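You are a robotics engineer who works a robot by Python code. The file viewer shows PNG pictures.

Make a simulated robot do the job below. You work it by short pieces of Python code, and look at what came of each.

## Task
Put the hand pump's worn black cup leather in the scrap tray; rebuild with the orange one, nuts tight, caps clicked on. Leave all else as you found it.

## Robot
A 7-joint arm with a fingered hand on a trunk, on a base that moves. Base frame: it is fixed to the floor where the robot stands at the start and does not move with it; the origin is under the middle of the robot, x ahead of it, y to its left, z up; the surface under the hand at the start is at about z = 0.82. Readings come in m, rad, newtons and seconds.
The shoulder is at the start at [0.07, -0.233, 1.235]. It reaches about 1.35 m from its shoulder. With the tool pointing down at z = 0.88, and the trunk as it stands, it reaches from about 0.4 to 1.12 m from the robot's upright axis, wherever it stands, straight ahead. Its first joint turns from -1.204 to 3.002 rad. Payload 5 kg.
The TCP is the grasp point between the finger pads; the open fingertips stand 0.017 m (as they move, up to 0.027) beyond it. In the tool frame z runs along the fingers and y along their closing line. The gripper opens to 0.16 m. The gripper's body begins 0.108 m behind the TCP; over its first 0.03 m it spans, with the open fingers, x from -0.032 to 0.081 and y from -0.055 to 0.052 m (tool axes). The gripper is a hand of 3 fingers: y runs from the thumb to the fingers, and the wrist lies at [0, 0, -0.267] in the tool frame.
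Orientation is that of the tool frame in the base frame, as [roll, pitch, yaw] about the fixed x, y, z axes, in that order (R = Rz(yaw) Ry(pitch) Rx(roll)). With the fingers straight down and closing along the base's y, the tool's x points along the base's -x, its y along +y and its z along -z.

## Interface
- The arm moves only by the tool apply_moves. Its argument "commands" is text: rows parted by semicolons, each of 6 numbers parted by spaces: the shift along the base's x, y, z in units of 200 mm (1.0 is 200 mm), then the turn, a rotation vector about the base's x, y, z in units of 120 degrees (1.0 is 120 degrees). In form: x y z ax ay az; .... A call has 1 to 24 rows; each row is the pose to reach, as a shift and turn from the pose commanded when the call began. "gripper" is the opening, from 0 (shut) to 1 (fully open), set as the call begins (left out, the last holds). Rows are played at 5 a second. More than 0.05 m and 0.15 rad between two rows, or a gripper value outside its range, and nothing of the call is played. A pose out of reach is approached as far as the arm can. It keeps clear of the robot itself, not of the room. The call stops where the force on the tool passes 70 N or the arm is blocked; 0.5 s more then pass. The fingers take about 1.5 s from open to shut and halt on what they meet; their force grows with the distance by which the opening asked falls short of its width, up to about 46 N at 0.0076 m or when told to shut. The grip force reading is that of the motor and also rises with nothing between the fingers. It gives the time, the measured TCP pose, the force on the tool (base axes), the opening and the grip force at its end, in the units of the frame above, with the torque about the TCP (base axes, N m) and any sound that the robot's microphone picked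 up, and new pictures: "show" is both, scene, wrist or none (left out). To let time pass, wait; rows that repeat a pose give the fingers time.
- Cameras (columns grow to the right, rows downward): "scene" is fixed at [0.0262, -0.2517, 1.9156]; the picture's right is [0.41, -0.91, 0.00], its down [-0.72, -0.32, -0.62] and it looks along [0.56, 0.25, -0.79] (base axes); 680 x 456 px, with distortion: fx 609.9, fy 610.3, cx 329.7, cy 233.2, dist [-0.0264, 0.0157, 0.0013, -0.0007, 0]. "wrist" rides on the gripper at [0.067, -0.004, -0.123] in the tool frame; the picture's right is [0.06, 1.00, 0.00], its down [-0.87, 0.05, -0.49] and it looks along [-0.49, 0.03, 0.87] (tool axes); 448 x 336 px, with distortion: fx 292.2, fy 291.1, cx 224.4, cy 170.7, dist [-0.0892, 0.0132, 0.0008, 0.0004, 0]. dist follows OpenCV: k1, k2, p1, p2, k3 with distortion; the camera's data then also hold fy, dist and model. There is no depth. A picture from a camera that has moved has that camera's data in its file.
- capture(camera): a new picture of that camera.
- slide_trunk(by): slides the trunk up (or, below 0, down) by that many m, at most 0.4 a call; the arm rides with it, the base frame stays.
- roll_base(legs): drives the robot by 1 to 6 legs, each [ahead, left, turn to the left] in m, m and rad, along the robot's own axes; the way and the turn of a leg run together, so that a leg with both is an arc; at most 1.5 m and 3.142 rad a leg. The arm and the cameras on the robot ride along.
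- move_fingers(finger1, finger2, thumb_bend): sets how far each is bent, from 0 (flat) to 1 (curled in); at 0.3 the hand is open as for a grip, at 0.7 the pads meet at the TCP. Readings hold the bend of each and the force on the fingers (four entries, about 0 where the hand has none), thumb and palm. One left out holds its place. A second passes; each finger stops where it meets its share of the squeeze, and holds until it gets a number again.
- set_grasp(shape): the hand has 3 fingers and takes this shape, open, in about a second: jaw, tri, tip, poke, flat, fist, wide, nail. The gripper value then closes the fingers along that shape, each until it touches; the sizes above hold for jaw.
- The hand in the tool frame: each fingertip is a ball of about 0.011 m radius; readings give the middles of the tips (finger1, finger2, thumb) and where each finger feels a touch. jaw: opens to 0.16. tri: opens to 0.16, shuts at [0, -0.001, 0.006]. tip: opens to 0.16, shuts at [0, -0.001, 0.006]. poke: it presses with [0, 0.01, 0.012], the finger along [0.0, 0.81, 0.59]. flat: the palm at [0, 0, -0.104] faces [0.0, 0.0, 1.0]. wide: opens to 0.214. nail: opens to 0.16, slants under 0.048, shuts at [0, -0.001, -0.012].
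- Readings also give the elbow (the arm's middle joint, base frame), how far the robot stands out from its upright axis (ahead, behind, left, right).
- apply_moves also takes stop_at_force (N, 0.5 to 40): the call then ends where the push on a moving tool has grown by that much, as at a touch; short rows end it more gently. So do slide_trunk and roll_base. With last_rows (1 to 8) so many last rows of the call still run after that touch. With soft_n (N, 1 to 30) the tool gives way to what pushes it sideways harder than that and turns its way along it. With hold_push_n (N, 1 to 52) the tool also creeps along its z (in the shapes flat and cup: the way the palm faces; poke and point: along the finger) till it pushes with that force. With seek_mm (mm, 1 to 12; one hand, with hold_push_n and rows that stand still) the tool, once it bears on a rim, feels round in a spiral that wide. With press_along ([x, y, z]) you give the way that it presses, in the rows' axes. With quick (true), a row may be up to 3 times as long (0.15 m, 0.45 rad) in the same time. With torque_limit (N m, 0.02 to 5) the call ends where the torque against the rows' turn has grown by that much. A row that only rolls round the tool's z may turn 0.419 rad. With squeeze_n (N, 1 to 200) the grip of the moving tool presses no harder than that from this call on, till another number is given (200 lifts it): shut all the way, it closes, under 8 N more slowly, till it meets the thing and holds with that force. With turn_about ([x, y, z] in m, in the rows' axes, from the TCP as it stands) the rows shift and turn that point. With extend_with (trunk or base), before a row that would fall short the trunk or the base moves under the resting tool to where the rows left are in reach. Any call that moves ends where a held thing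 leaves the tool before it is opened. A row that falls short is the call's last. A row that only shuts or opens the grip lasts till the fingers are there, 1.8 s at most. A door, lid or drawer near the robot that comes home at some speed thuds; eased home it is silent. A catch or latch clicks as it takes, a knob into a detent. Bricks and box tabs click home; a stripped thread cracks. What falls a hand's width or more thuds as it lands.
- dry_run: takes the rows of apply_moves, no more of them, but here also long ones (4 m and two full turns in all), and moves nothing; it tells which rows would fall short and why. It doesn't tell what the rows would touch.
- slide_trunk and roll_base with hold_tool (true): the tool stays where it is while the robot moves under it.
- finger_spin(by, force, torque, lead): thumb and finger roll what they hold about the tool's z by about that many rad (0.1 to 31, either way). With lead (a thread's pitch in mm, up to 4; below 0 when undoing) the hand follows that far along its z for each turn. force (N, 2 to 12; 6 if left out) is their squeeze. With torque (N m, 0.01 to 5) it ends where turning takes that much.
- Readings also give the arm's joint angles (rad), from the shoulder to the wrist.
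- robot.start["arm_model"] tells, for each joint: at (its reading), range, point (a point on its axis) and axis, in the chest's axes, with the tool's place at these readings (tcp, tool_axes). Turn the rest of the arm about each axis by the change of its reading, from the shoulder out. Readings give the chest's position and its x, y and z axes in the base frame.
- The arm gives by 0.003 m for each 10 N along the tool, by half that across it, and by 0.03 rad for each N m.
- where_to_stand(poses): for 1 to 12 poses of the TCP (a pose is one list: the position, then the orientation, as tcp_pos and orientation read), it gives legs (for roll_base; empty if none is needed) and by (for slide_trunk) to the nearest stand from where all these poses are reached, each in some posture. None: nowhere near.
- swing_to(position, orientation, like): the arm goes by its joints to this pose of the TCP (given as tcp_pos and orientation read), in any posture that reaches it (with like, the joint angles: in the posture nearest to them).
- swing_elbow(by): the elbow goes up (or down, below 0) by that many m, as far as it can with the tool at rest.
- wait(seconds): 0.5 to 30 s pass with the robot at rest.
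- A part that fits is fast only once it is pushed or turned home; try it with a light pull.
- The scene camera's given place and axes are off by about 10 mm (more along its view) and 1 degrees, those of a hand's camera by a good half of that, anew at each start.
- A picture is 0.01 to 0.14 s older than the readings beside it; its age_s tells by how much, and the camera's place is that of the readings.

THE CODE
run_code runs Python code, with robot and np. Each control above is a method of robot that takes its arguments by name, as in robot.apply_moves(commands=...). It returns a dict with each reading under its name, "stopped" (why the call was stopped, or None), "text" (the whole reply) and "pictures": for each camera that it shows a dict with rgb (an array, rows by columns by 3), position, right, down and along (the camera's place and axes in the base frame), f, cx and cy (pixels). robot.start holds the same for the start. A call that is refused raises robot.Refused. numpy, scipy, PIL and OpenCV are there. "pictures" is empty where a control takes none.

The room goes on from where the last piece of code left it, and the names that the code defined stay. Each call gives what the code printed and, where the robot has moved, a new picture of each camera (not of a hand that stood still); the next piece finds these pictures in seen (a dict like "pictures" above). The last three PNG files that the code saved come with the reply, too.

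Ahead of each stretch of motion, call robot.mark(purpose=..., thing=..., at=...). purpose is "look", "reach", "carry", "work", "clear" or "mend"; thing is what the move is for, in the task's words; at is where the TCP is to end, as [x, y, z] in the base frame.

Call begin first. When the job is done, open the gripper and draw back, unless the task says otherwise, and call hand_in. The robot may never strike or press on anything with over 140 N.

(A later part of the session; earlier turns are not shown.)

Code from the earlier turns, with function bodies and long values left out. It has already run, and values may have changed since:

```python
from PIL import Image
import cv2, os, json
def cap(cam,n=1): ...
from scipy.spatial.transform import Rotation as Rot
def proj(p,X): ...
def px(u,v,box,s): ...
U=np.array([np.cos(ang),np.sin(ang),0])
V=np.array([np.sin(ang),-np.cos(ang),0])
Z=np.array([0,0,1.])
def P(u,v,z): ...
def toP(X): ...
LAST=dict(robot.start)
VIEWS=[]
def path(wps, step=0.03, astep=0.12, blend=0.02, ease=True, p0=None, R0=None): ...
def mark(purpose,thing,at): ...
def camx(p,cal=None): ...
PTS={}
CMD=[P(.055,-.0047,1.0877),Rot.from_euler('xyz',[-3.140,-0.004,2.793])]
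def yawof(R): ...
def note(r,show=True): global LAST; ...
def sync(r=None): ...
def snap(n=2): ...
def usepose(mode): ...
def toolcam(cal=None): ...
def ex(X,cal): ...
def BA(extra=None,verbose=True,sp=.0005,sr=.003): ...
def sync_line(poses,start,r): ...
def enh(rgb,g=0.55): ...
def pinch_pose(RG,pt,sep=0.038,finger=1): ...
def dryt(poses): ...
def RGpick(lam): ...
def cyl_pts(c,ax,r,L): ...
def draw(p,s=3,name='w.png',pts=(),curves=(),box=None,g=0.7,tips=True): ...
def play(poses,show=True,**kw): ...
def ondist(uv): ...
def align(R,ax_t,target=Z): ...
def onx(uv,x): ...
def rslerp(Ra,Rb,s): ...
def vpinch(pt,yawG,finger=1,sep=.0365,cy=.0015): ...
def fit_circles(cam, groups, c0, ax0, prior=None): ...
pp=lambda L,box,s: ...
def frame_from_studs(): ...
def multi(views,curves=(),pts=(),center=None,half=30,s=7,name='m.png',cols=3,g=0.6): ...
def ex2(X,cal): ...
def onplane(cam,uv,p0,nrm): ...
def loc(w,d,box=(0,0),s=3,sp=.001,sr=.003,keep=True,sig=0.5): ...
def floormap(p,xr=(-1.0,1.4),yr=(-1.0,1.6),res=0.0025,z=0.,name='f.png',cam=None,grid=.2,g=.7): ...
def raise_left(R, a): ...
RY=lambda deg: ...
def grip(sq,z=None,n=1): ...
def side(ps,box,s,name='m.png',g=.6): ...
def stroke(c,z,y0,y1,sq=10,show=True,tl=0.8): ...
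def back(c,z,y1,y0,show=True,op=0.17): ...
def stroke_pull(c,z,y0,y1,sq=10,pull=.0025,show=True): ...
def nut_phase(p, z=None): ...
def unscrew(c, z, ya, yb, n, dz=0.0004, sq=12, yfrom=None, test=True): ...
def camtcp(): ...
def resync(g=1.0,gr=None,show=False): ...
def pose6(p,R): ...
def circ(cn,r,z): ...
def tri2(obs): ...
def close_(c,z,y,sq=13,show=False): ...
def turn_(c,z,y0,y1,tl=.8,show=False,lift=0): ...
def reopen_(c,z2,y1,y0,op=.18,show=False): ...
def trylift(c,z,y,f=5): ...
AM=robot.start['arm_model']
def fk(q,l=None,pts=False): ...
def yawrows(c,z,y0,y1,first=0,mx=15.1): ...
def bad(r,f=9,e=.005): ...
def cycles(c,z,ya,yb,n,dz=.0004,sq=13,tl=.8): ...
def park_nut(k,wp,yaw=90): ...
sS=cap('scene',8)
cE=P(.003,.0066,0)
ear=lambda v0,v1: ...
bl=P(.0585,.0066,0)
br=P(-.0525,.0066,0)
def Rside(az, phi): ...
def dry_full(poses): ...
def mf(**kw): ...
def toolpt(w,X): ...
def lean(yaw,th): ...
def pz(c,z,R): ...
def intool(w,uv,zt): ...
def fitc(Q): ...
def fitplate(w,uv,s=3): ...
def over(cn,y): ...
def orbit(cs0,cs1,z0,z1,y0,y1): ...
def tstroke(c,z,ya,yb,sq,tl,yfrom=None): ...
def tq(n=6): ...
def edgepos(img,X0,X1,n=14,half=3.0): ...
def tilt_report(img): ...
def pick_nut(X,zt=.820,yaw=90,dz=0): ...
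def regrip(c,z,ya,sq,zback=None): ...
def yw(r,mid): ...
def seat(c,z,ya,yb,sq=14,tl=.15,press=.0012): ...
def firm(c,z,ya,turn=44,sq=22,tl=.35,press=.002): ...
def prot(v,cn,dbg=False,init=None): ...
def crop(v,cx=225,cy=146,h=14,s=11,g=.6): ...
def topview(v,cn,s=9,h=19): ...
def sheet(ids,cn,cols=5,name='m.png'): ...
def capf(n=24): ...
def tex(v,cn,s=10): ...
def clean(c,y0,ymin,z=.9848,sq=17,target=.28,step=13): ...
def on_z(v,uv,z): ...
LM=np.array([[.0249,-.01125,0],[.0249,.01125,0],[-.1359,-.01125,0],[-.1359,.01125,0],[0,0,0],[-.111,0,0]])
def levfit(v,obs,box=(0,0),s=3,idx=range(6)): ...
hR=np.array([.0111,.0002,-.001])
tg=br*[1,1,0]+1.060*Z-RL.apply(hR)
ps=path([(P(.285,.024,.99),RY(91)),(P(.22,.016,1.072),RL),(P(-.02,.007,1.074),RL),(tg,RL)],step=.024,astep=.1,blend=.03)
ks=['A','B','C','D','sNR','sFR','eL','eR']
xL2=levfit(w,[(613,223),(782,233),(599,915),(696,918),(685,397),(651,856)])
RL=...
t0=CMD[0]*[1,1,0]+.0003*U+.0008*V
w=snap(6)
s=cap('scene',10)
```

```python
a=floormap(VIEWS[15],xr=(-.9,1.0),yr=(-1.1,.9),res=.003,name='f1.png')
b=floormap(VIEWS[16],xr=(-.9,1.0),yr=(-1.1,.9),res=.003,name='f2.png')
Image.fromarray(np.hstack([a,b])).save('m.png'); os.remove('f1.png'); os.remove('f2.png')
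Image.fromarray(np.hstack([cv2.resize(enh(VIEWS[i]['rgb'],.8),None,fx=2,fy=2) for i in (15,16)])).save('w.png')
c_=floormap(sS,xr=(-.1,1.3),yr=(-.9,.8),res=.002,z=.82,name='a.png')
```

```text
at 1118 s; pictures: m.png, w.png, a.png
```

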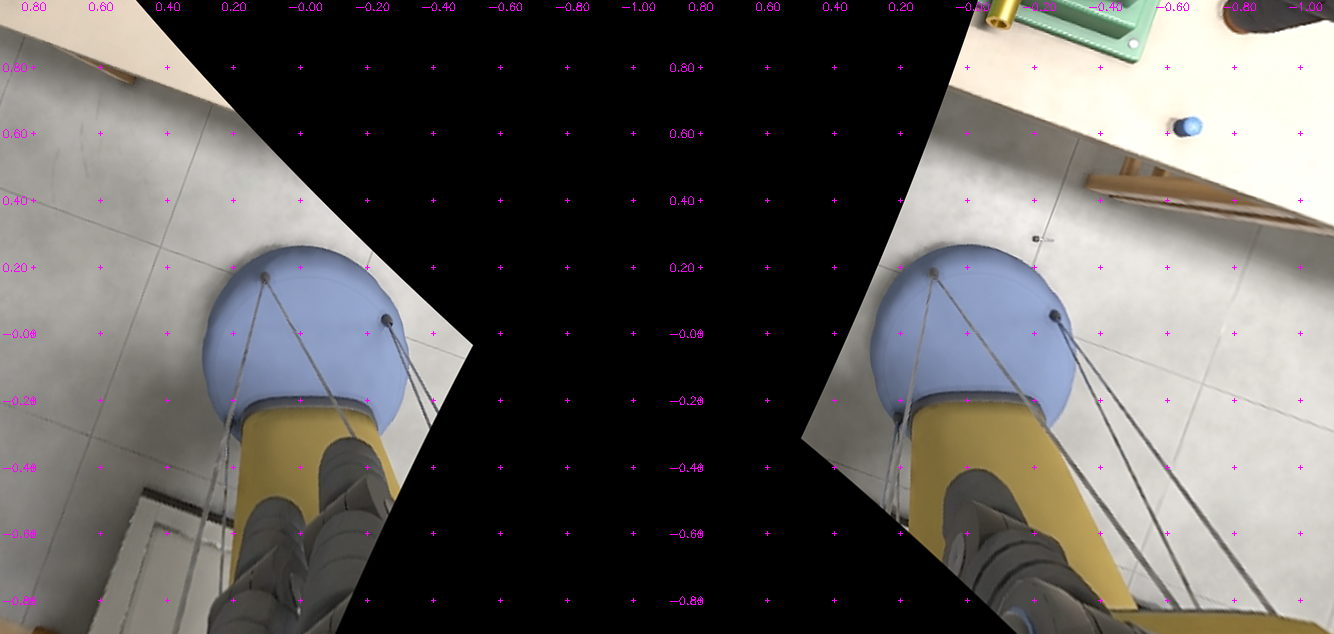

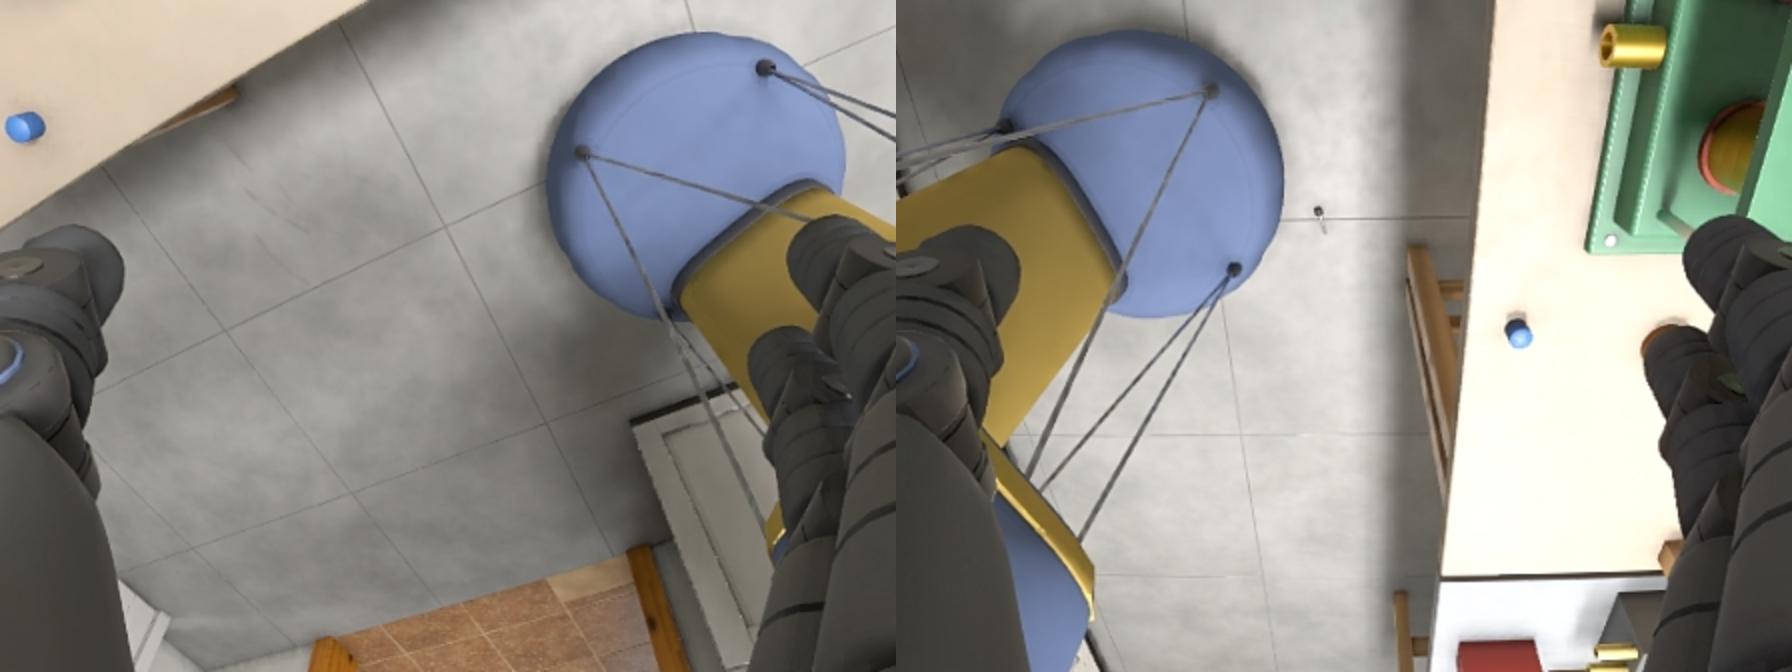

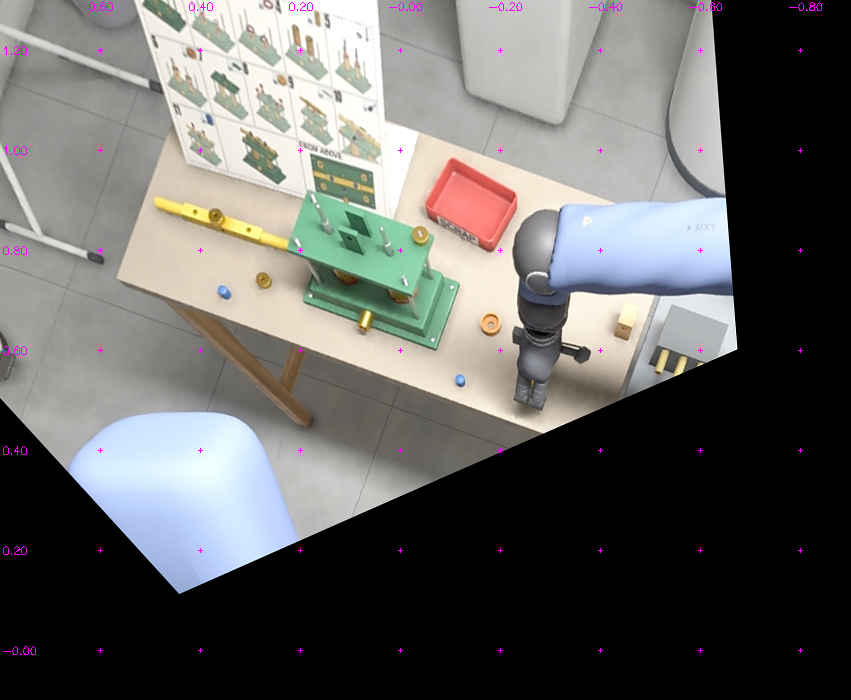

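```python
RNG=np.array(AM['range'])
def fkj(q,ch):
    P_=[np.array(p) for p in AM['point']]; A_=[np.array(a)/np.linalg.norm(a) for a in AM['axis']]
    t=np.array(AM['tcp']); Rt=np.array(AM['tool_axes']).T
    for i in range(7):
        R=Rot.from_rotvec(A_[i]*(q[i]-AM['at'][i])).as_matrix(); o=P_[i]
        for j in range(i+1,7): P_[j]=o+R@(P_[j]-o); A_[j]=R@A_[j]
        t=o+R@(t-o); Rt=R@Rt
    J=np.array([np.r_[np.cross(A_[i],t-P_[i]),A_[i]] for i in range(7)]).T
    return t+ch,Rot.from_matrix(Rt),J,[p+ch for p in P_]
def ikstep(q,ch,p,R,bias=None,k=0.):
    q=np.array(q,float)
    for it in range(25):
        t,Rt,J,_=fkj(q,ch); e=np.r_[p-t,(R*Rt.inv()).as_rotvec()]
        m=np.minimum(q-RNG[:,0],RNG[:,1]-q); Wd=np.diag(np.clip(m/.3,.02,1))
        Ji=Wd@J.T@np.linalg.inv(J@Wd@J.T+1e-5*np.eye(6)); dq=Ji@e
        if bias is not None and it<3: dq+=(np.eye(7)-Ji@J)@(k*(bias-q))
        q=np.clip(q+dq,RNG[:,0],RNG[:,1])
        if np.linalg.norm(e)<1e-4 and it>=3: break
    return q,np.linalg.norm(e)
def clearance(pts,t):
    L=[pts[1],pts[3],pts[4],pts[5],t]; best=9
    for a,b in zip(L[:-1],L[1:]):
        for s in np.linspace(0,1,12):
            x=toP(a+(b-a)*s); dv=max(-.147-x[1],0); dz=max(x[2]-.82,.70-x[2],0); best=min(best,np.hypot(dv,dz))
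    return best
def sim(q,ch,poses,bias=None,k=0,every=4):
    worst=9
    for i,(p,R) in enumerate(poses):
        q,e=ikstep(q,ch,p,R,bias,k); t,_,_,pts=fkj(q,ch); cl=clearance(pts,t); worst=min(worst,cl)
        if every and (i%every==0 or i==len(poses)-1): print(i,t.round(2),'el',pts[3].round(2),'v %.2f'%toP(pts[3])[1],'cl %.2f'%cl,'e %.3f'%e,q.round(2))
    return q,worst
q0=np.array(LAST['joint angles']); ch0=np.array(LAST['chest position'])
sh=np.array([0,.42,0]); p1=P(-.042,.0,1.075)
q1,_=sim(q0,ch0,[(p1,RY(90))],every=1)
ps=path([(np.array([.50,.12,1.04]),RY(20)),(np.array([.24,-.17,.90]),RY(-60)),(np.array([.24,-.20,.45]),RY(-77))],step=.045,astep=.14,blend=.08,p0=p1+sh,R0=RY(90))
for bias,k in ((None,0),(np.array(AM['at']),.05)):
    q2,wc=sim(q1,ch0+sh,ps,bias,k); print('worst',wc)
    ps2=path([(np.array([.285,-.21,.10]),RY(-77)),(np.array([.285,-.21,.02]),RY(-77))],p0=np.array([.24,-.20,.20]),R0=RY(-77))
    q3,wc=sim(q2,ch0+sh-.25*Z,ps2,bias,k); print('worst',wc)
```

```text
0 [ 0.69 -0.    1.08] el [ 0.52 -0.39  1.54] v -0.02 cl 0.26 e 0.000 [ 2.18  0.35 -1.97  1.9  -1.22  0.48  0.29]
0 [0.68 0.4  1.07] el [0.52 0.01 1.53] v -0.17 cl 0.25 e 0.000 [ 2.18  0.39 -1.97  1.94 -1.22  0.47  0.37]
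4 [0.59 0.27 1.06] el [ 0.45 -0.13  1.51] v -0.18 cl 0.24 e 0.000 [ 2.22  0.66 -1.98  2.22 -1.27  0.41  0.91]
8 [0.51 0.14 1.04] el [ 0.34 -0.25  1.47] v -0.24 cl 0.23 e 0.000 [ 2.31  0.96 -2.06  2.43 -1.35  0.37  1.34]
12 [0.44 0.01 1.  ] el [ 0.19 -0.35  1.38] v -0.36 cl 0.20 e 0.078 [ 2.6   1.29 -2.39  2.51 -1.46  0.29  1.68]
16 [ 0.34 -0.13  0.95] el [-0.02 -0.35  1.36] v -0.55 cl 0.19 e 0.104 [ 0.81  1.9  -0.81  2.51 -1.4   0.14  1.83]
20 [ 0.24 -0.17  0.84] el [-0.08 -0.32  1.44] v -0.62 cl 0.22 e 0.000 [ 0.7   2.09 -1.24  2.49 -0.98 -0.1   1.87]
24 [ 0.24 -0.19  0.66] el [ 0.   -0.36  1.33] v -0.52 cl 0.21 e 0.000 [ 0.63  1.84 -1.54  2.29 -0.72 -0.34  1.84]
28 [ 0.24 -0.2   0.49] el [ 0.08 -0.38  1.21] v -0.44 cl 0.19 e 0.000 [ 0.55  1.58 -1.71  2.01 -0.46 -0.39  1.85]
30 [ 0.24 -0.2   0.45] el [ 0.1  -0.37  1.18] v -0.43 cl 0.19 e 0.000 [ 0.53  1.52 -1.73  1.94 -0.4  -0.38  1.86]
worst 0.18540658069607857
0 [ 0.25 -0.2   0.19] el [ 0.11 -0.37  0.92] v -0.42 cl 0.22 e 0.000 [ 0.53  1.49 -1.73  1.9  -0.4  -0.38  1.86]
4 [ 0.28 -0.21  0.08] el [ 0.16 -0.34  0.82] v -0.38 cl 0.20 e 0.000 [ 0.5   1.3  -1.74  1.64 -0.36 -0.31  1.85]
7 [ 0.28 -0.21  0.02] el [ 0.17 -0.32  0.78] v -0.38 cl 0.21 e 0.000 [ 0.47  1.2  -1.75  1.51 -0.31 -0.27  1.85]
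worst 0.20379048791529003
0 [0.68 0.4  1.07] el [0.52 0.   1.53] v -0.16 cl 0.25 e 0.000 [ 2.17  0.39 -1.96  1.94 -1.24  0.47  0.37]
4 [0.59 0.27 1.06] el [ 0.46 -0.14  1.49] v -0.17 cl 0.24 e 0.000 [ 2.16  0.68 -1.9   2.22 -1.34  0.39  0.9 ]
8 [0.51 0.14 1.04] el [ 0.35 -0.26  1.44] v -0.23 cl 0.23 e 0.000 [ 2.21  0.99 -1.93  2.43 -1.43  0.37  1.34]
12 [0.44 0.01 1.  ] el [ 0.19 -0.35  1.38] v -0.36 cl 0.20 e 0.078 [ 2.6   1.29 -2.39  2.51 -1.46  0.29  1.68]
16 [ 0.34 -0.12  0.94] el [-0.02 -0.36  1.34] v -0.55 cl 0.19 e 0.105 [ 0.92  1.87 -0.88  2.51 -1.45  0.15  1.83]
20 [ 0.24 -0.17  0.84] el [-0.15 -0.33  1.27] v -0.67 cl 0.22 e 0.000 [ 1.42  2.04 -1.62  2.49 -1.41 -0.1   1.87]
24 [ 0.24 -0.19  0.66] el [-0.11 -0.34  1.2 ] v -0.64 cl 0.21 e 0.000 [ 1.64  1.96 -2.23  2.28 -1.12 -0.39  1.78]
28 [ 0.24 -0.2   0.49] el [ 0.08 -0.38  1.21] v -0.45 cl 0.19 e 0.000 [ 1.31  1.59 -2.46  2.01 -0.47 -0.39  1.84]
30 [ 0.24 -0.2   0.45] el [ 0.12 -0.37  1.19] v -0.41 cl 0.19 e 0.000 [ 1.16  1.49 -2.4   1.94 -0.36 -0.38  1.89]
worst 0.18541223096999043
0 [ 0.25 -0.2   0.19] el [ 0.14 -0.37  0.93] v -0.39 cl 0.21 e 0.000 [ 1.12  1.46 -2.38  1.91 -0.34 -0.36  1.9 ]
4 [ 0.29 -0.21  0.08] el [ 0.23 -0.33  0.84] v -0.32 cl 0.16 e 0.000 [ 0.93  1.23 -2.32  1.65 -0.22 -0.27  1.99]
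7 [ 0.29 -0.21  0.02] el [ 0.25 -0.31  0.79] v -0.31 cl 0.16 e 0.000 [ 0.81  1.14 -2.27  1.52 -0.16 -0.24  2.01]
worst 0.16098315668231877
at 1118 s; pictures: none, as the robot has not moved
```

```python
sh=np.array([0,.45,0])
wp=[(np.array([.60,.06,1.09]),RY(25)),(np.array([.42,-.17,1.03]),RY(-25)),(np.array([.235,-.25,.92]),RY(-62)),(np.array([.225,-.24,.70]),RY(-77)),(np.array([.24,-.22,.48]),RY(-77))]
ps=path(wp,step=.045,astep=.14,blend=.07,p0=p1+sh,R0=RY(90)); print(len(ps))
for bias,k in ((None,0),(np.array(AM['at']),.05),(np.array([.5,.3,0,1.5,0,0,0]),.05)):
    q2,wc=sim(q1,ch0+sh,ps,bias,k); print('worst',wc)
    ps2=path([(np.array([.285,-.21,.10]),RY(-77)),(np.array([.285,-.21,.02]),RY(-77))],p0=np.array([.24,-.22,.26]),R0=RY(-77))
    q3,wc=sim(q2,ch0+sh-.22*Z,ps2,bias,k); print('worst',wc)
```

```text
32
0 [0.68 0.42 1.08] el [0.51 0.03 1.54] v -0.18 cl 0.26 e 0.000 [ 2.18  0.4  -1.98  1.93 -1.23  0.48  0.35]
4 [0.64 0.25 1.08] el [ 0.43 -0.12  1.52] v -0.21 cl 0.26 e 0.000 [ 2.26  0.7  -2.04  2.1  -1.31  0.45  0.68]
8 [0.6  0.08 1.09] el [ 0.3  -0.24  1.48] v -0.28 cl 0.27 e 0.000 [ 2.43  0.99 -2.22  2.16 -1.42  0.43  0.91]
12 [ 0.54 -0.03  1.08] el [ 0.15 -0.32  1.41] v -0.40 cl 0.26 e 0.154 [ 2.85  1.28 -2.57  2.24 -1.47  0.36  1.17]
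16 [ 0.38 -0.18  1.01] el [-0.02 -0.32  1.4 ] v -0.56 cl 0.20 e 0.000 [ 0.7   1.94 -0.63  2.27 -1.46  0.28  1.39]
20 [ 0.25 -0.24  0.91] el [-0.17 -0.28  1.34] v -0.71 cl 0.21 e 0.000 [ 1.21  2.12 -1.32  2.31 -1.41  0.1   1.64]
24 [ 0.23 -0.24  0.74] el [-0.16 -0.3   1.27] v -0.70 cl 0.21 e 0.000 [ 1.38  2.06 -1.85  2.22 -1.16 -0.19  1.75]
28 [ 0.23 -0.23  0.57] el [-0.04 -0.34  1.24] v -0.57 cl 0.20 e 0.000 [ 1.4   1.82 -2.29  2.04 -0.73 -0.31  1.75]
31 [ 0.24 -0.22  0.48] el [ 0.07 -0.35  1.21] v -0.47 cl 0.19 e 0.000 [ 1.32  1.61 -2.47  1.92 -0.45 -0.3   1.81]
worst 0.18965970511722932
0 [ 0.24 -0.22  0.24] el [ 0.09 -0.34  0.98] v -0.45 cl 0.21 e 0.000 [ 1.3   1.56 -2.48  1.89 -0.41 -0.29  1.83]
4 [ 0.28 -0.21  0.13] el [ 0.23 -0.31  0.91] v -0.33 cl 0.17 e 0.000 [ 1.09  1.26 -2.5   1.67 -0.18 -0.23  1.98]
8 [ 0.28 -0.21  0.03] el [ 0.29 -0.26  0.81] v -0.29 cl 0.14 e 0.000 [ 0.9   1.05 -2.49  1.42 -0.05 -0.16  2.1 ]
9 [ 0.29 -0.21  0.02] el [ 0.29 -0.26  0.8 ] v -0.29 cl 0.14 e 0.000 [ 0.88  1.04 -2.49  1.4  -0.04 -0.16  2.11]
worst 0.14341367047925294
0 [0.68 0.42 1.08] el [0.52 0.03 1.53] v -0.18 cl 0.26 e 0.000 [ 2.17  0.4  -1.96  1.93 -1.24  0.47  0.34]
4 [0.64 0.25 1.08] el [ 0.44 -0.13  1.5 ] v -0.20 cl 0.26 e 0.000 [ 2.21  0.72 -1.97  2.1  -1.37  0.43  0.68]
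8 [0.6  0.08 1.09] el [ 0.31 -0.24  1.47] v -0.28 cl 0.27 e 0.000 [ 2.39  1.01 -2.15  2.15 -1.46  0.42  0.91]
12 [ 0.54 -0.03  1.08] el [ 0.15 -0.32  1.41] v -0.40 cl 0.26 e 0.154 [ 2.85  1.28 -2.57  2.24 -1.47  0.36  1.17]
16 [ 0.38 -0.18  1.01] el [-0.02 -0.32  1.4 ] v -0.56 cl 0.20 e 0.000 [ 0.7   1.94 -0.64  2.27 -1.47  0.28  1.39]
20 [ 0.25 -0.24  0.91] el [-0.17 -0.29  1.32] v -0.71 cl 0.21 e 0.000 [ 1.3   2.1  -1.36  2.31 -1.47  0.09  1.64]
24 [ 0.23 -0.24  0.74] el [-0.19 -0.27  1.16] v -0.74 cl 0.21 e 0.000 [ 1.8   2.14 -2.02  2.21 -1.44 -0.25  1.72]
28 [ 0.23 -0.23  0.57] el [-0.15 -0.28  1.1 ] v -0.70 cl 0.20 e 0.000 [ 2.    2.09 -2.54  2.01 -1.11 -0.43  1.62]
31 [ 0.24 -0.22  0.48] el [ 0.07 -0.35  1.21] v -0.47 cl 0.19 e 0.000 [ 1.29  1.61 -2.44  1.92 -0.45 -0.3   1.81]
worst 0.1896490009300114
0 [ 0.24 -0.22  0.24] el [ 0.09 -0.34  0.98] v -0.45 cl 0.21 e 0.000 [ 1.23  1.56 -2.41  1.89 -0.41 -0.29  1.83]
4 [ 0.28 -0.21  0.13] el [ 0.2  -0.32  0.9 ] v -0.35 cl 0.18 e 0.000 [ 0.98  1.3  -2.34  1.67 -0.23 -0.24  1.94]
8 [ 0.29 -0.21  0.03] el [ 0.25 -0.28  0.81] v -0.32 cl 0.17 e 0.000 [ 0.77  1.11 -2.26  1.42 -0.14 -0.17  2.  ]
9 [ 0.29 -0.21  0.02] el [ 0.25 -0.27  0.8 ] v -0.33 cl 0.17 e 0.000 [ 0.75  1.1  -2.24  1.4  -0.13 -0.16  2.  ]
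worst 0.17039248428106238
0 [0.68 0.42 1.08] el [0.52 0.02 1.51] v -0.16 cl 0.26 e 0.000 [ 2.13  0.41 -1.9   1.92 -1.3   0.45  0.33]
4 [0.64 0.25 1.08] el [ 0.44 -0.13  1.5 ] v -0.20 cl 0.26 e 0.000 [ 2.21  0.72 -1.97  2.09 -1.37  0.43  0.68]
8 [0.6  0.08 1.09] el [ 0.3  -0.23  1.49] v -0.29 cl 0.27 e 0.000 [ 2.46  0.98 -2.26  2.16 -1.4   0.43  0.91]
12 [ 0.54 -0.03  1.08] el [ 0.15 -0.32  1.41] v -0.40 cl 0.26 e 0.154 [ 2.85  1.28 -2.57  2.24 -1.47  0.36  1.17]
16 [ 0.38 -0.18  1.01] el [-0.02 -0.3   1.45] v -0.57 cl 0.20 e 0.000 [ 0.55  2.03 -0.58  2.28 -1.33  0.3   1.4 ]
20 [ 0.25 -0.24  0.91] el [-0.11 -0.24  1.51] v -0.67 cl 0.21 e 0.000 [ 0.64  2.24 -1.13  2.32 -0.96  0.15  1.68]
24 [ 0.23 -0.24  0.74] el [-0.01 -0.3   1.45] v -0.56 cl 0.21 e 0.000 [ 0.42  2.04 -1.35  2.24 -0.63 -0.11  1.84]
28 [ 0.23 -0.23  0.57] el [ 0.07 -0.34  1.3 ] v -0.47 cl 0.20 e 0.000 [ 0.15  1.75 -1.3   2.05 -0.44 -0.26  1.86]
31 [ 0.24 -0.22  0.48] el [ 0.09 -0.35  1.22] v -0.45 cl 0.19 e 0.000 [-0.02  1.59 -1.16  1.92 -0.41 -0.29  1.83]
worst 0.18944750290863394
0 [ 0.24 -0.22  0.24] el [ 0.09 -0.35  0.98] v -0.45 cl 0.21 e 0.000 [-0.06  1.56 -1.11  1.89 -0.42 -0.3   1.82]
4 [ 0.28 -0.21  0.13] el [ 0.06 -0.32  0.85] v -0.48 cl 0.24 e 0.000 [-0.19  1.32 -0.87  1.65 -0.52 -0.32  1.69]
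8 [ 0.28 -0.21  0.03] el [ 0.02 -0.26  0.72] v -0.54 cl 0.31 e 0.000 [-0.27  1.05 -0.61  1.39 -0.61 -0.35  1.42]
9 [ 0.28 -0.21  0.02] el [ 0.01 -0.25  0.71] v -0.55 cl 0.32 e 0.000 [-0.3   1.01 -0.54  1.36 -0.63 -0.37  1.37]
worst 0.20606022939966687
at 1118 s; pictures: none, as the robot has not moved
```

```python
def simB(q,S,h,dz,poses,bias=None,k=0,every=0):
    Rb=Rot.from_euler('z',h,degrees=True); S=np.r_[S,0]; worst=9; emax=0; mm=9
    for i,(p,R) in enumerate(poses):
        q,e=ikstep(q,ch0+dz*Z,Rb.inv().apply(p-S),Rb.inv()*R,bias,k); t,_,_,pts=fkj(q,ch0+dz*Z)
        t=Rb.apply(t)+S; pts=[Rb.apply(x)+S for x in pts]; cl=clearance(pts,t); worst=min(worst,cl); emax=max(emax,e); mm=min(mm,np.minimum(q-RNG[:,0],RNG[:,1]-q).min())
        if every and (i%every==0 or i==len(poses)-1): print(i,t.round(2),'el',pts[3].round(2),'v %.2f'%toP(pts[3])[1],'cl %.2f'%cl,'e %.3f'%e,q.round(2))
    return q,worst,emax,mm
for S,h in (((.06,.30),-60),((.12,.34),-70),((.17,.36),-80),((-.05,.22),-45),((.05,.40),-65)):
    Rb=Rot.from_euler('z',h,degrees=True); pa=Rb.apply(p1)+np.r_[S,0]; Ra=Rb*RY(90)
    out=[]
    for bias,k in ((None,0),(np.array(AM['at']),.05),(np.array([.5,.3,0,1.5,0,0,0]),.05)):
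        ps=path([(np.array([.235,-.21,.98]),RY(yawof(Ra)-30)),(np.array([.23,-.21,.70]),RY(-60)),(np.array([.24,-.21,.48]),RY(-77))],step=.045,astep=.14,blend=.07,p0=pa,R0=Ra)
        q2,w1,e1,m1=simB(q1,S,h,0,ps,bias,k)
        q2b,w3,_,_=simB(q2,S,h,-.22,[(np.array([.24,-.21,.26]),RY(-77))])
        ps2=path([(np.array([.285,-.21,.10]),RY(-77)),(np.array([.285,-.21,.02]),RY(-77))],p0=np.array([.24,-.21,.26]),R0=RY(-77))
        q3,w2,e2,m2=simB(q2b,S,h,-.22,ps2,bias,k)
        out.append('cl %.2f %.2f e %.3f m %.2f'%(w1,w2,max(e1,e2),min(m1,m2)))
    print(S,h,'Sv %.2f'%toP(np.r_[S,0])[1],'hand after roll',toP(pa).round(2),out,q3.round(2))
```

```text
(0.06, 0.3) -60 Sv -0.69 hand after roll [-0.42 -0.17  1.08] ['cl 0.18 0.21 e 0.000 m 0.16', 'cl 0.18 0.21 e 0.000 m 0.16', 'cl 0.18 0.21 e 0.000 m 0.12'] [ 0.33  0.32 -0.95  1.25 -0.91 -0.98  0.81]
(0.12, 0.34) -70 Sv -0.65 hand after roll [-0.44 -0.21  1.07] ['cl 0.19 0.21 e 0.000 m 0.23', 'cl 0.19 0.21 e 0.000 m 0.22', 'cl 0.19 0.22 e 0.000 m 0.13'] [ 0.38  0.28 -1.    1.19 -0.92 -0.96  0.67]
(0.17, 0.36) -80 Sv -0.61 hand after roll [-0.47 -0.27  1.07] ['cl 0.19 0.21 e 0.000 m 0.25', 'cl 0.19 0.22 e 0.000 m 0.22', 'cl 0.20 0.22 e 0.000 m 0.13'] [ 0.43  0.22 -1.06  1.12 -0.91 -0.95  0.54]
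(-0.05, 0.22) -45 Sv -0.77 hand after roll [-0.38 -0.15  1.08] ['cl 0.17 0.20 e 0.000 m 0.11', 'cl 0.17 0.20 e 0.000 m 0.11', 'cl 0.17 0.20 e 0.000 m 0.11'] [ 0.28  0.33 -0.9   1.28 -0.9  -1.02  1.02]
(0.05, 0.4) -65 Sv -0.74 hand after roll [-0.37 -0.26  1.08] ['cl 0.19 0.21 e 0.000 m 0.25', 'cl 0.19 0.21 e 0.000 m 0.21', 'cl 0.19 0.22 e 0.000 m 0.12'] [ 0.46  0.22 -0.94  1.01 -0.9  -0.92  0.63]
at 1118 s; pictures: none, as the robot has not moved
```

```python
t1=t0+.0005*V
mark('clear','lever',p1)
r=play([(t1+1.0088*Z,RL)]*2,gripper=.27)
r=play(path([(t1+1.04*Z-.001*U,RY(90)),(P(-.045,.0,1.08),RY(90))],step=.02,blend=.0))
w=snap(6); w['tcp'],w['R']=w['cmd']; wLev=w
ks=['A','B','C','D']
draw(w,3,'w.png',[PTS[k] for k in ks+['lFL','lFR','lNL','lNR']]+[br*[1,1,0]+1.026*Z,bl*[1,1,0]+1.026*Z],[])
s=cap('scene',10); sLev=s
multi([s],center=cE*[1,1,0]+1.0*Z,half=60,s=8,name='m.png',cols=1)
```

```text
t=1119.7 P [ -40.3    6.9 1009. ] cmd [ -41.1    8.2 1008.8] yaw 89.8 dR [0.005 0.006 0.003] F [ 0.4 -0.1  0.2] T [ 0.01 -0.01 -0.01] op 0.0438 ff 0.1 [0.0, 0.0, 0.0, 0.0, 0.0, 0.0] | stop: None
    ["joints allow a turn about the tool's z of: [2.618, -3.491]"]
t=1121.1 P [ -45.1   -0.5 1078.6] cmd [ -45.   -0. 1080.] yaw 89.9 dR [ 0.008  0.001 -0.001] F [-0.7 -0.1  0.6] T [ 0.   -0.02 -0.01] op 0.0438 ff 0.2 [0.0, 0.0, 0.1, 0.0, 0.0, 0.0] | stop: None
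    ["joints allow a turn about the tool's z of: [2.618, -3.491]"]
   cam-tcp [ -44.4    1.6 1079.5]
(279, 165)
at 1121 s; pictures: scene, wrist, w.png, m.png
```

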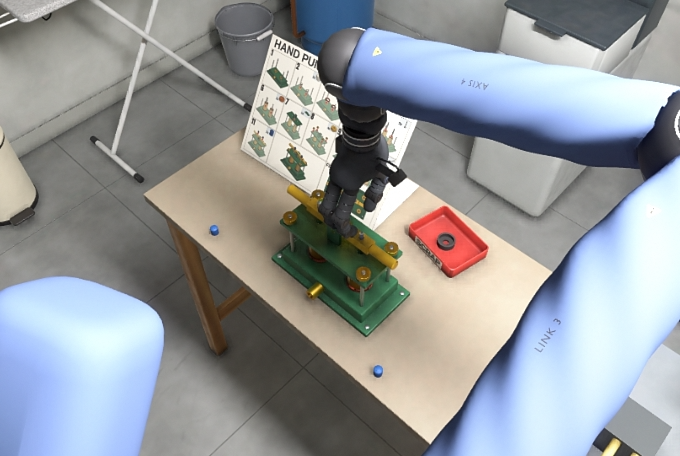

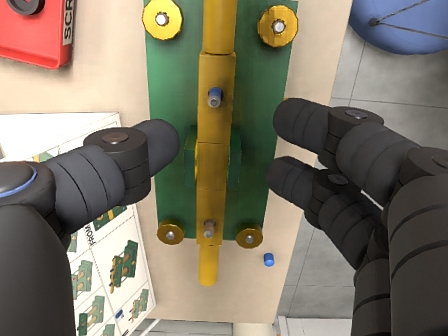

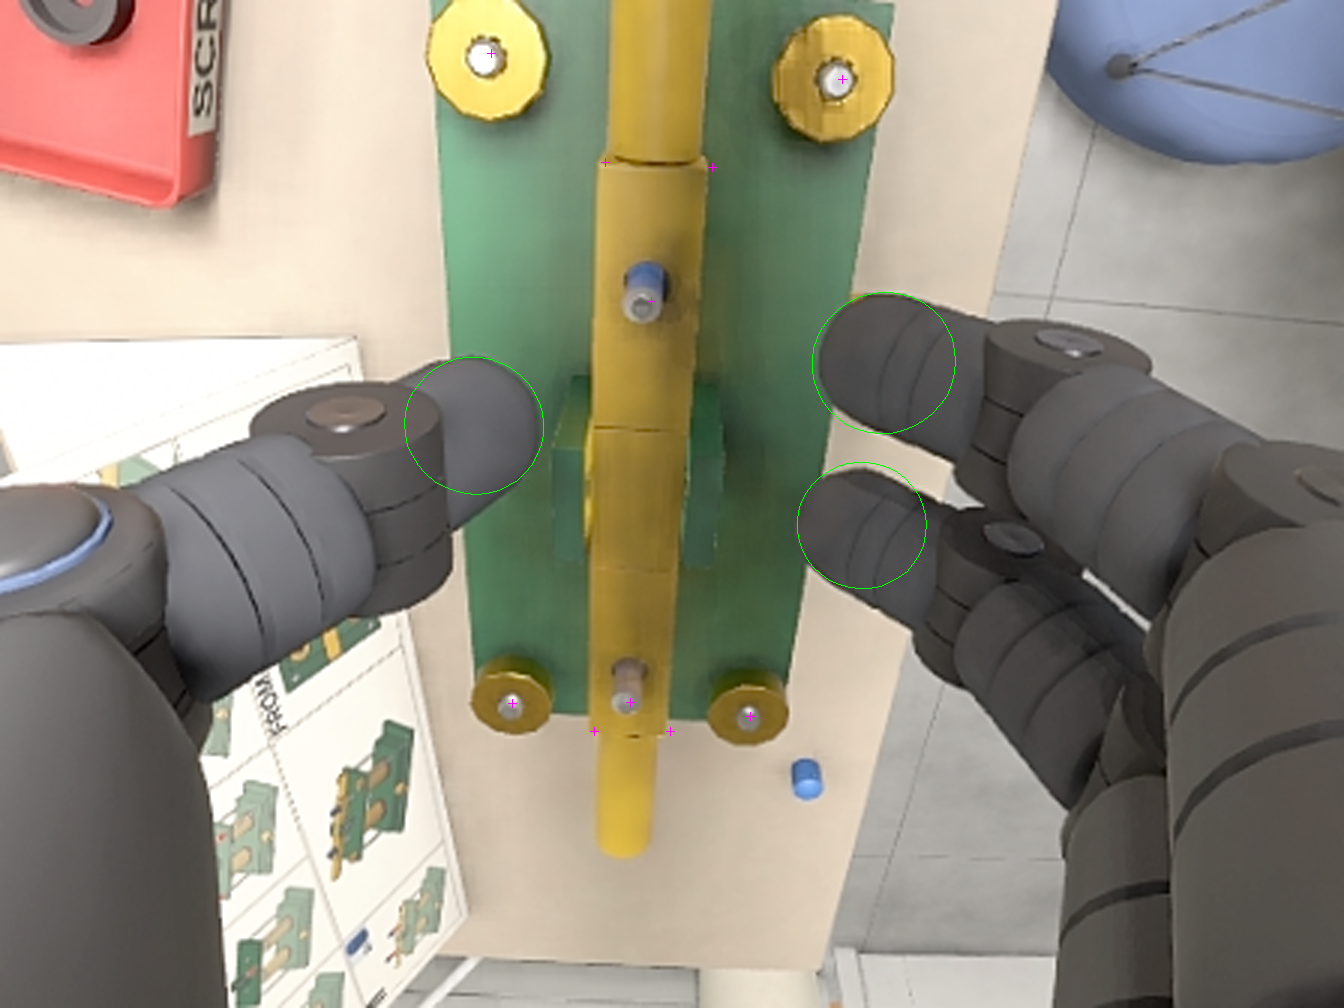

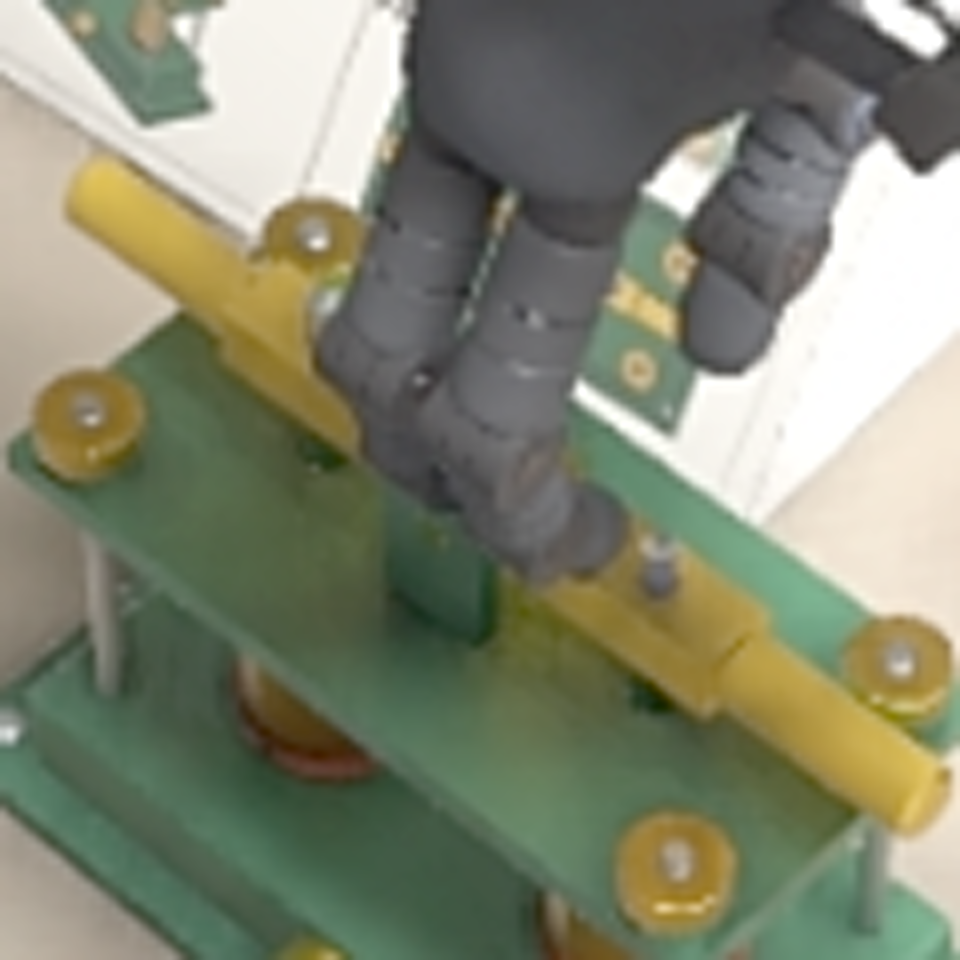

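```python
mark('mend','pivot pin',[.37,-.285,1.08])
r=robot.roll_base(legs=[[-.122,.348,float(np.radians(-65))]]); sync(r); note(r)
print(r['text'])
```

```text
t=1124.5 P [-419.9 -208.5 1079.4] cmd [-419.9 -208.5 1079.4] yaw 24.7 dR [0. 0. 0.] F [ 0.1 -0.8 -0.2] T [-0.07  0.02 -0.01] op 0.0438 ff 0.1 [0.0, 0.0, 0.0, 0.1, 0.1, 0.0] | stop: None
t: 1124.5
tcp_pos: [0.3636, -0.2894, 1.0794]
orientation: [3.133, 0.0, -3.058]
force: [-0.7, 0.4, -0.2]
ft_torque: [0.0, -0.07, -0.01]
opening: 0.0438
finger_force: 0.1
shape: tip
bend: [0.6, 0.59, 0.59]
finger forces: [0.0, 0.0, 0.0, 0.1, 0.1, 0.0]
fingertips: [[0.0148, 0.0307, 0.006], [-0.0148, 0.0323, 0.0059], [0.0005, -0.033, 0.0042]]
joint angles: [2.189, 0.356, -1.96, 1.902, -1.23, 0.494, 0.295]
elbow: [-0.0625, -0.2959, 1.5377]
trunk travel left (down, up): [-0.629, 0.311]
robot x, y, heading: [0.0804, 0.3413, -1.143]
stands out: [0.772, 0.28, 0.28, 0.486]
chest position: [0.0805, 0.3321, 1.2396]
chest axes: [[0.4187, -0.9081, -0.0048], [0.9081, 0.4187, 0.0027], [-0.0004, -0.0055, 1.0]]
at 1125 s; pictures: scene, wrist
```

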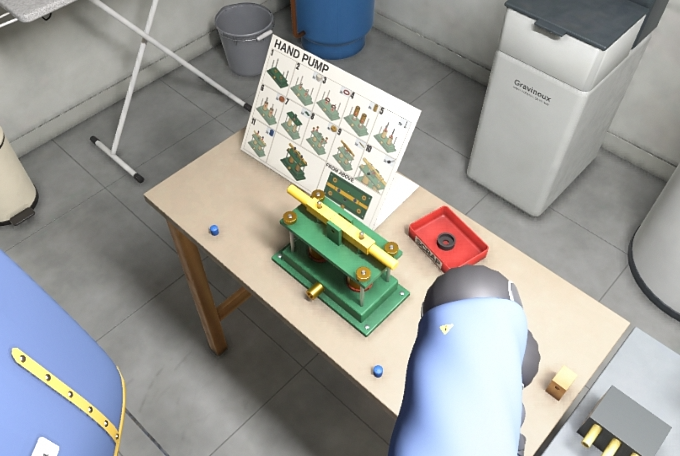

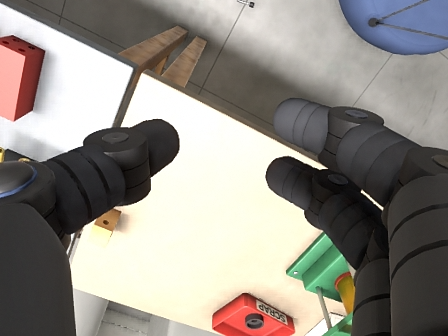

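```python
ps=path([(np.array([.25,-.225,1.03]),RY(-2)),(np.array([.225,-.21,.86]),RY(-35)),(np.array([.225,-.21,.66]),RY(-62))],step=.045,astep=.14,blend=.06)
print(len(ps),dry_full(ps))
mark('reach','pivot pin',[.285,-.21,.02])
r=play(ps)
def rep():
    q=LAST['joint angles']; pts=fk(q,pts=True); print('q',q,'elbow',LAST['elbow'],'v %.2f'%toP(np.array(LAST['elbow']))[1],'clear %.2f'%clearance(pts,pts[-1]),LAST['trunk travel left (down, up)'])
rep()
```

```text
14 every row is in reach
t=1127.8 P [-390.6 -367.1  661.4] cmd [-392.5 -365.9  660. ] yaw -62.0 dR [0.006 0.002 0.001] F [0.2 0.6 0.3] T [-0.02 -0.02 -0.04] op 0.0438 ff 0.0 [0.1, 0.0, 0.1, 0.0, 0.0, 0.0] | stop: None
    ["joints allow a turn about the tool's z of: [1.222, -4.887]"]
q [1.613, 0.476, -2.162, 2.103, -1.052, -0.244, 1.843] elbow [-0.0949, -0.3833, 1.2354] v -0.61 clear 0.22 [-0.629, 0.311]
at 1128 s; pictures: scene, wrist
```

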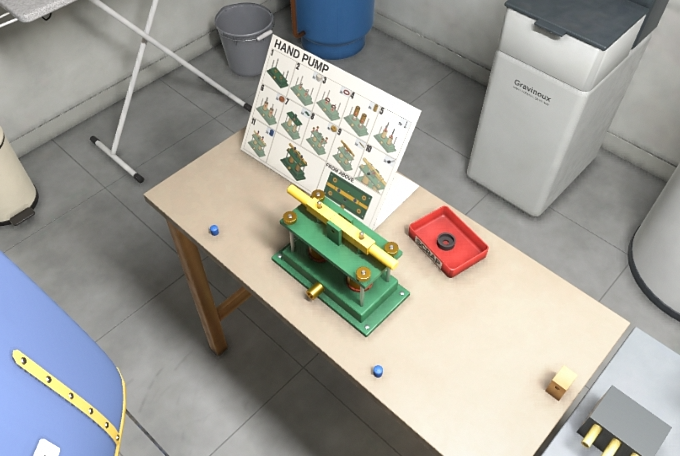

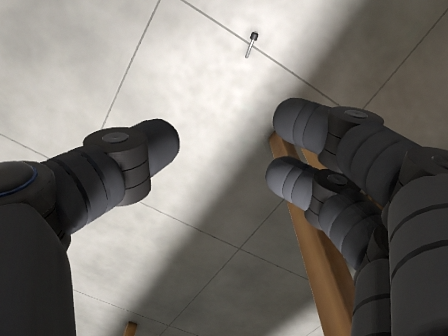

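```python
sClear=cap('scene',16)
w=snap(6); wF0=w
k0=on_z(w,np.array([254.5,36.5]),.009); tp0=on_z(w,np.array([246.5,57.]),.004); print(k0,tp0,np.linalg.norm(k0-tp0))
ax=(tp0-k0)*[1,1,0]; ax/=np.linalg.norm(ax)
yawP=np.degrees(np.arctan2(-ax[1],-ax[0])-np.arctan2(-V[1],-V[0])); print(yawP, RY(yawP).apply([-1,0,0]),ax)
r=robot.slide_trunk(by=-.25); sync(r); note(r); rep()
tg=k0*[1,1,0]+ax*.005
ps=path([(np.array([.25,-.21,.26]),RY(yawP)),(tg+.10*Z,RY(yawP))],step=.04,astep=.14,blend=.04)
print(len(ps),dry_full(ps))
r=play(ps); rep()
w=snap(6); wF1=w
draw(w,3,'w.png',[k0,tp0],[])
```

```text
cam-tcp [-392.  -367.1  661.2]
[ 0.2893 -0.2026  0.009 ] [ 0.2822 -0.2553  0.004 ] 0.05332347721078696
-77.81922788921277 [-0.1343 -0.9909  0.    ] [-0.1343 -0.9909 -0.    ]
t=1131.3 P [-390.9 -368.1  410.4] cmd [-390.9 -368.1  410.4] yaw -62.0 dR [0. 0. 0.] F [-0.4  0.3 -0.9] T [-0.02  0.01  0.02] op 0.0438 ff 0.0 [0.0, 0.0, 0.1, 0.1, 0.0, 0.0] | stop: None
q [1.607, 0.48, -2.161, 2.098, -1.052, -0.246, 1.834] elbow [-0.0986, -0.3863, 0.9855] v -0.61 clear 0.21 [-0.379, 0.561]
10 every row is in reach
t=1133.8 P [-367.6 -305.3  100.9] cmd [-368.5 -306.8  100. ] yaw -77.5 dR [-0.001 -0.003  0.006] F [ 0.2  0.5 -0.5] T [-0.01 -0.01  0.  ] op 0.0444 ff 0.1 [0.0, 0.1, 0.0, 0.1, 0.0, 0.0] | stop: None
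    ["joints allow a turn about the tool's z of: [4.712, -4.887]"]
q [1.143, 0.288, -2.169, 1.492, -0.82, -0.365, 1.756] elbow [-0.0135, -0.3219, 0.7399] v -0.55 clear 0.27 [-0.379, 0.561]
   cam-tcp [-368.3 -305.2  102.2]
at 1134 s; pictures: scene, wrist, w.png
```

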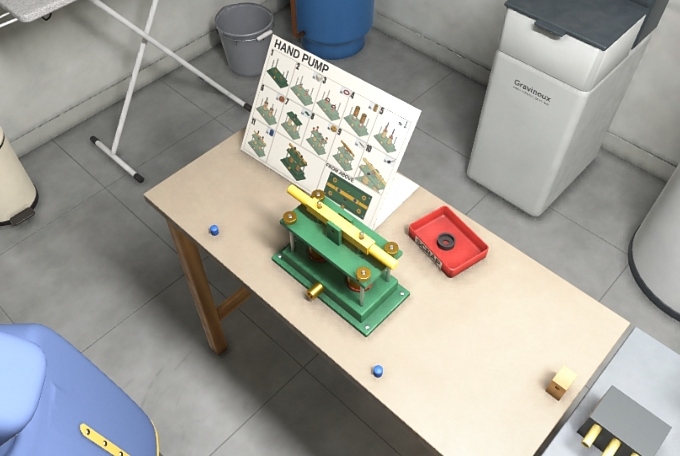

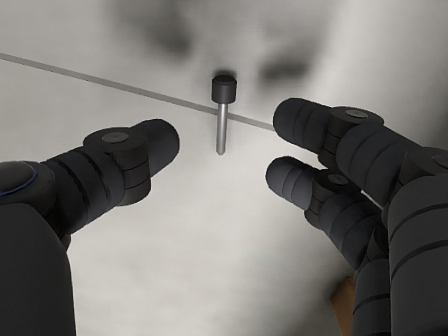

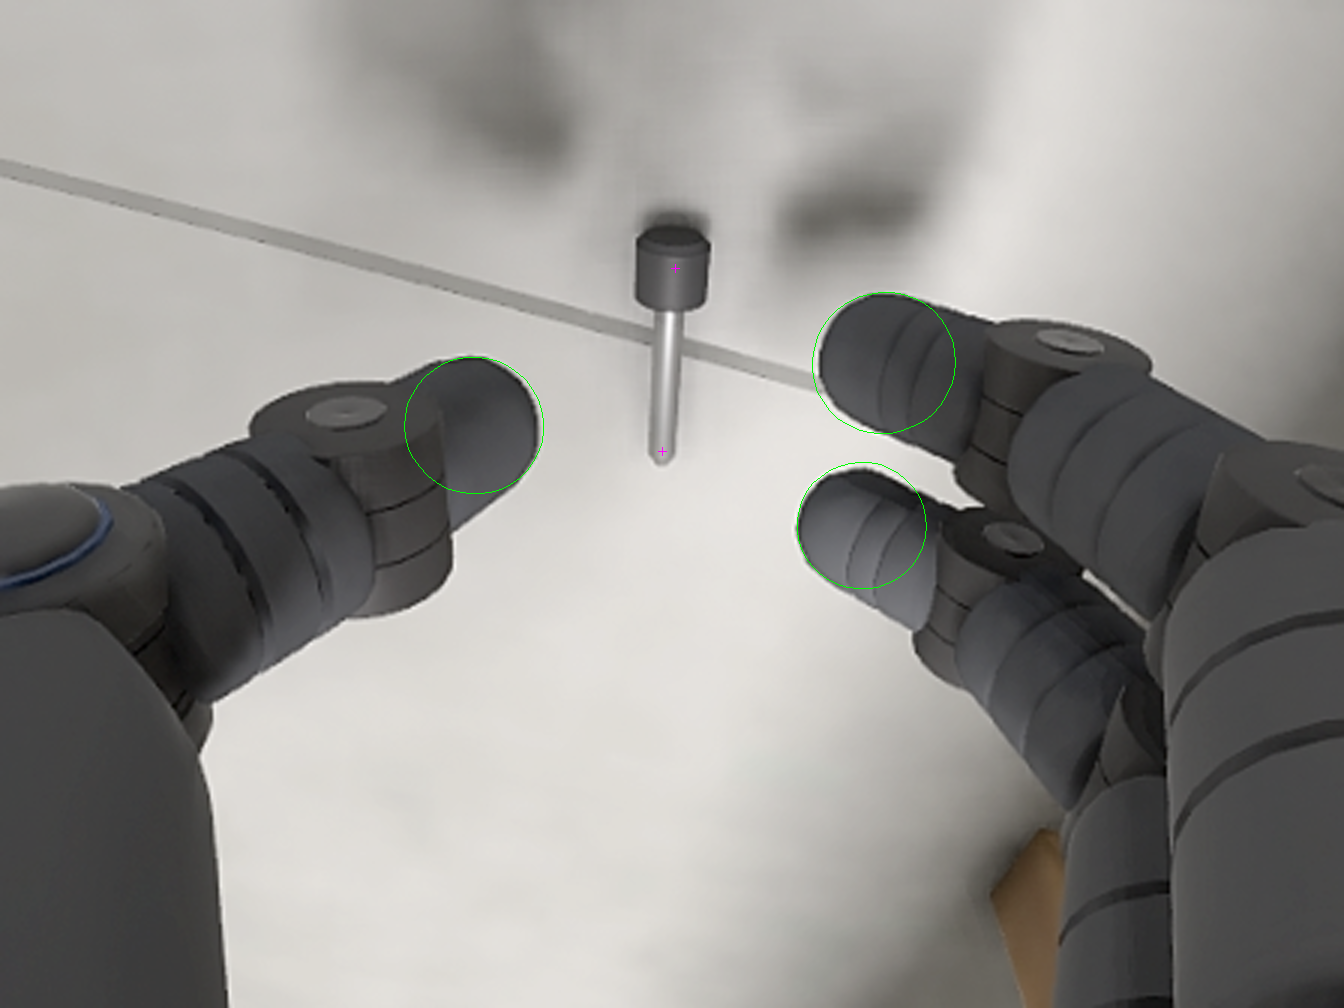

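```python
def pin_curves(face,axis,Lk=.016,rk=.009,Ls=.044,rs=.00375):
    a=axis/np.linalg.norm(axis); e1=np.cross(a,Z); e1/=np.linalg.norm(e1); e2=np.cross(e1,a)
    ring=lambda c,r:np.array([c+r*(e1*np.cos(q)+e2*np.sin(q)) for q in np.linspace(0,2*np.pi,41)])
    return [ring(face,rk),ring(face-a*Lk,rk),ring(face+a*(Ls-.003),rs),np.array([face+e1*rs,face+a*(Ls-.003)+e1*rs,face+a*Ls,face+a*(Ls-.003)-e1*rs,face-e1*rs])]
w=wF1; w['tcp'],w['R']=w['cmd']
draw(w,9,'w.png',[],[],(195,62,255,165),tips=False,g=.5)
for zt in (.009,.004):
    A_=on_z(w,px(673,238,(0,0),3),.009); T_=on_z(w,px(661,465,(0,0),3),zt); print(zt,A_,T_,np.linalg.norm(A_-T_))
a=(T_-A_)/np.linalg.norm(T_-A_)
draw(w,9,'m.png',[],pin_curves(A_+a*.016,a),(195,62,255,165),tips=False,g=.5)
```

```text
0.009 [ 0.2876 -0.1951  0.009 ] [ 0.2799 -0.2567  0.009 ] 0.062058926339691296
0.004 [ 0.2876 -0.1951  0.009 ] [ 0.2796 -0.2593  0.004 ] 0.06485630989852056
at 1134 s; pictures: w.png, m.png
```

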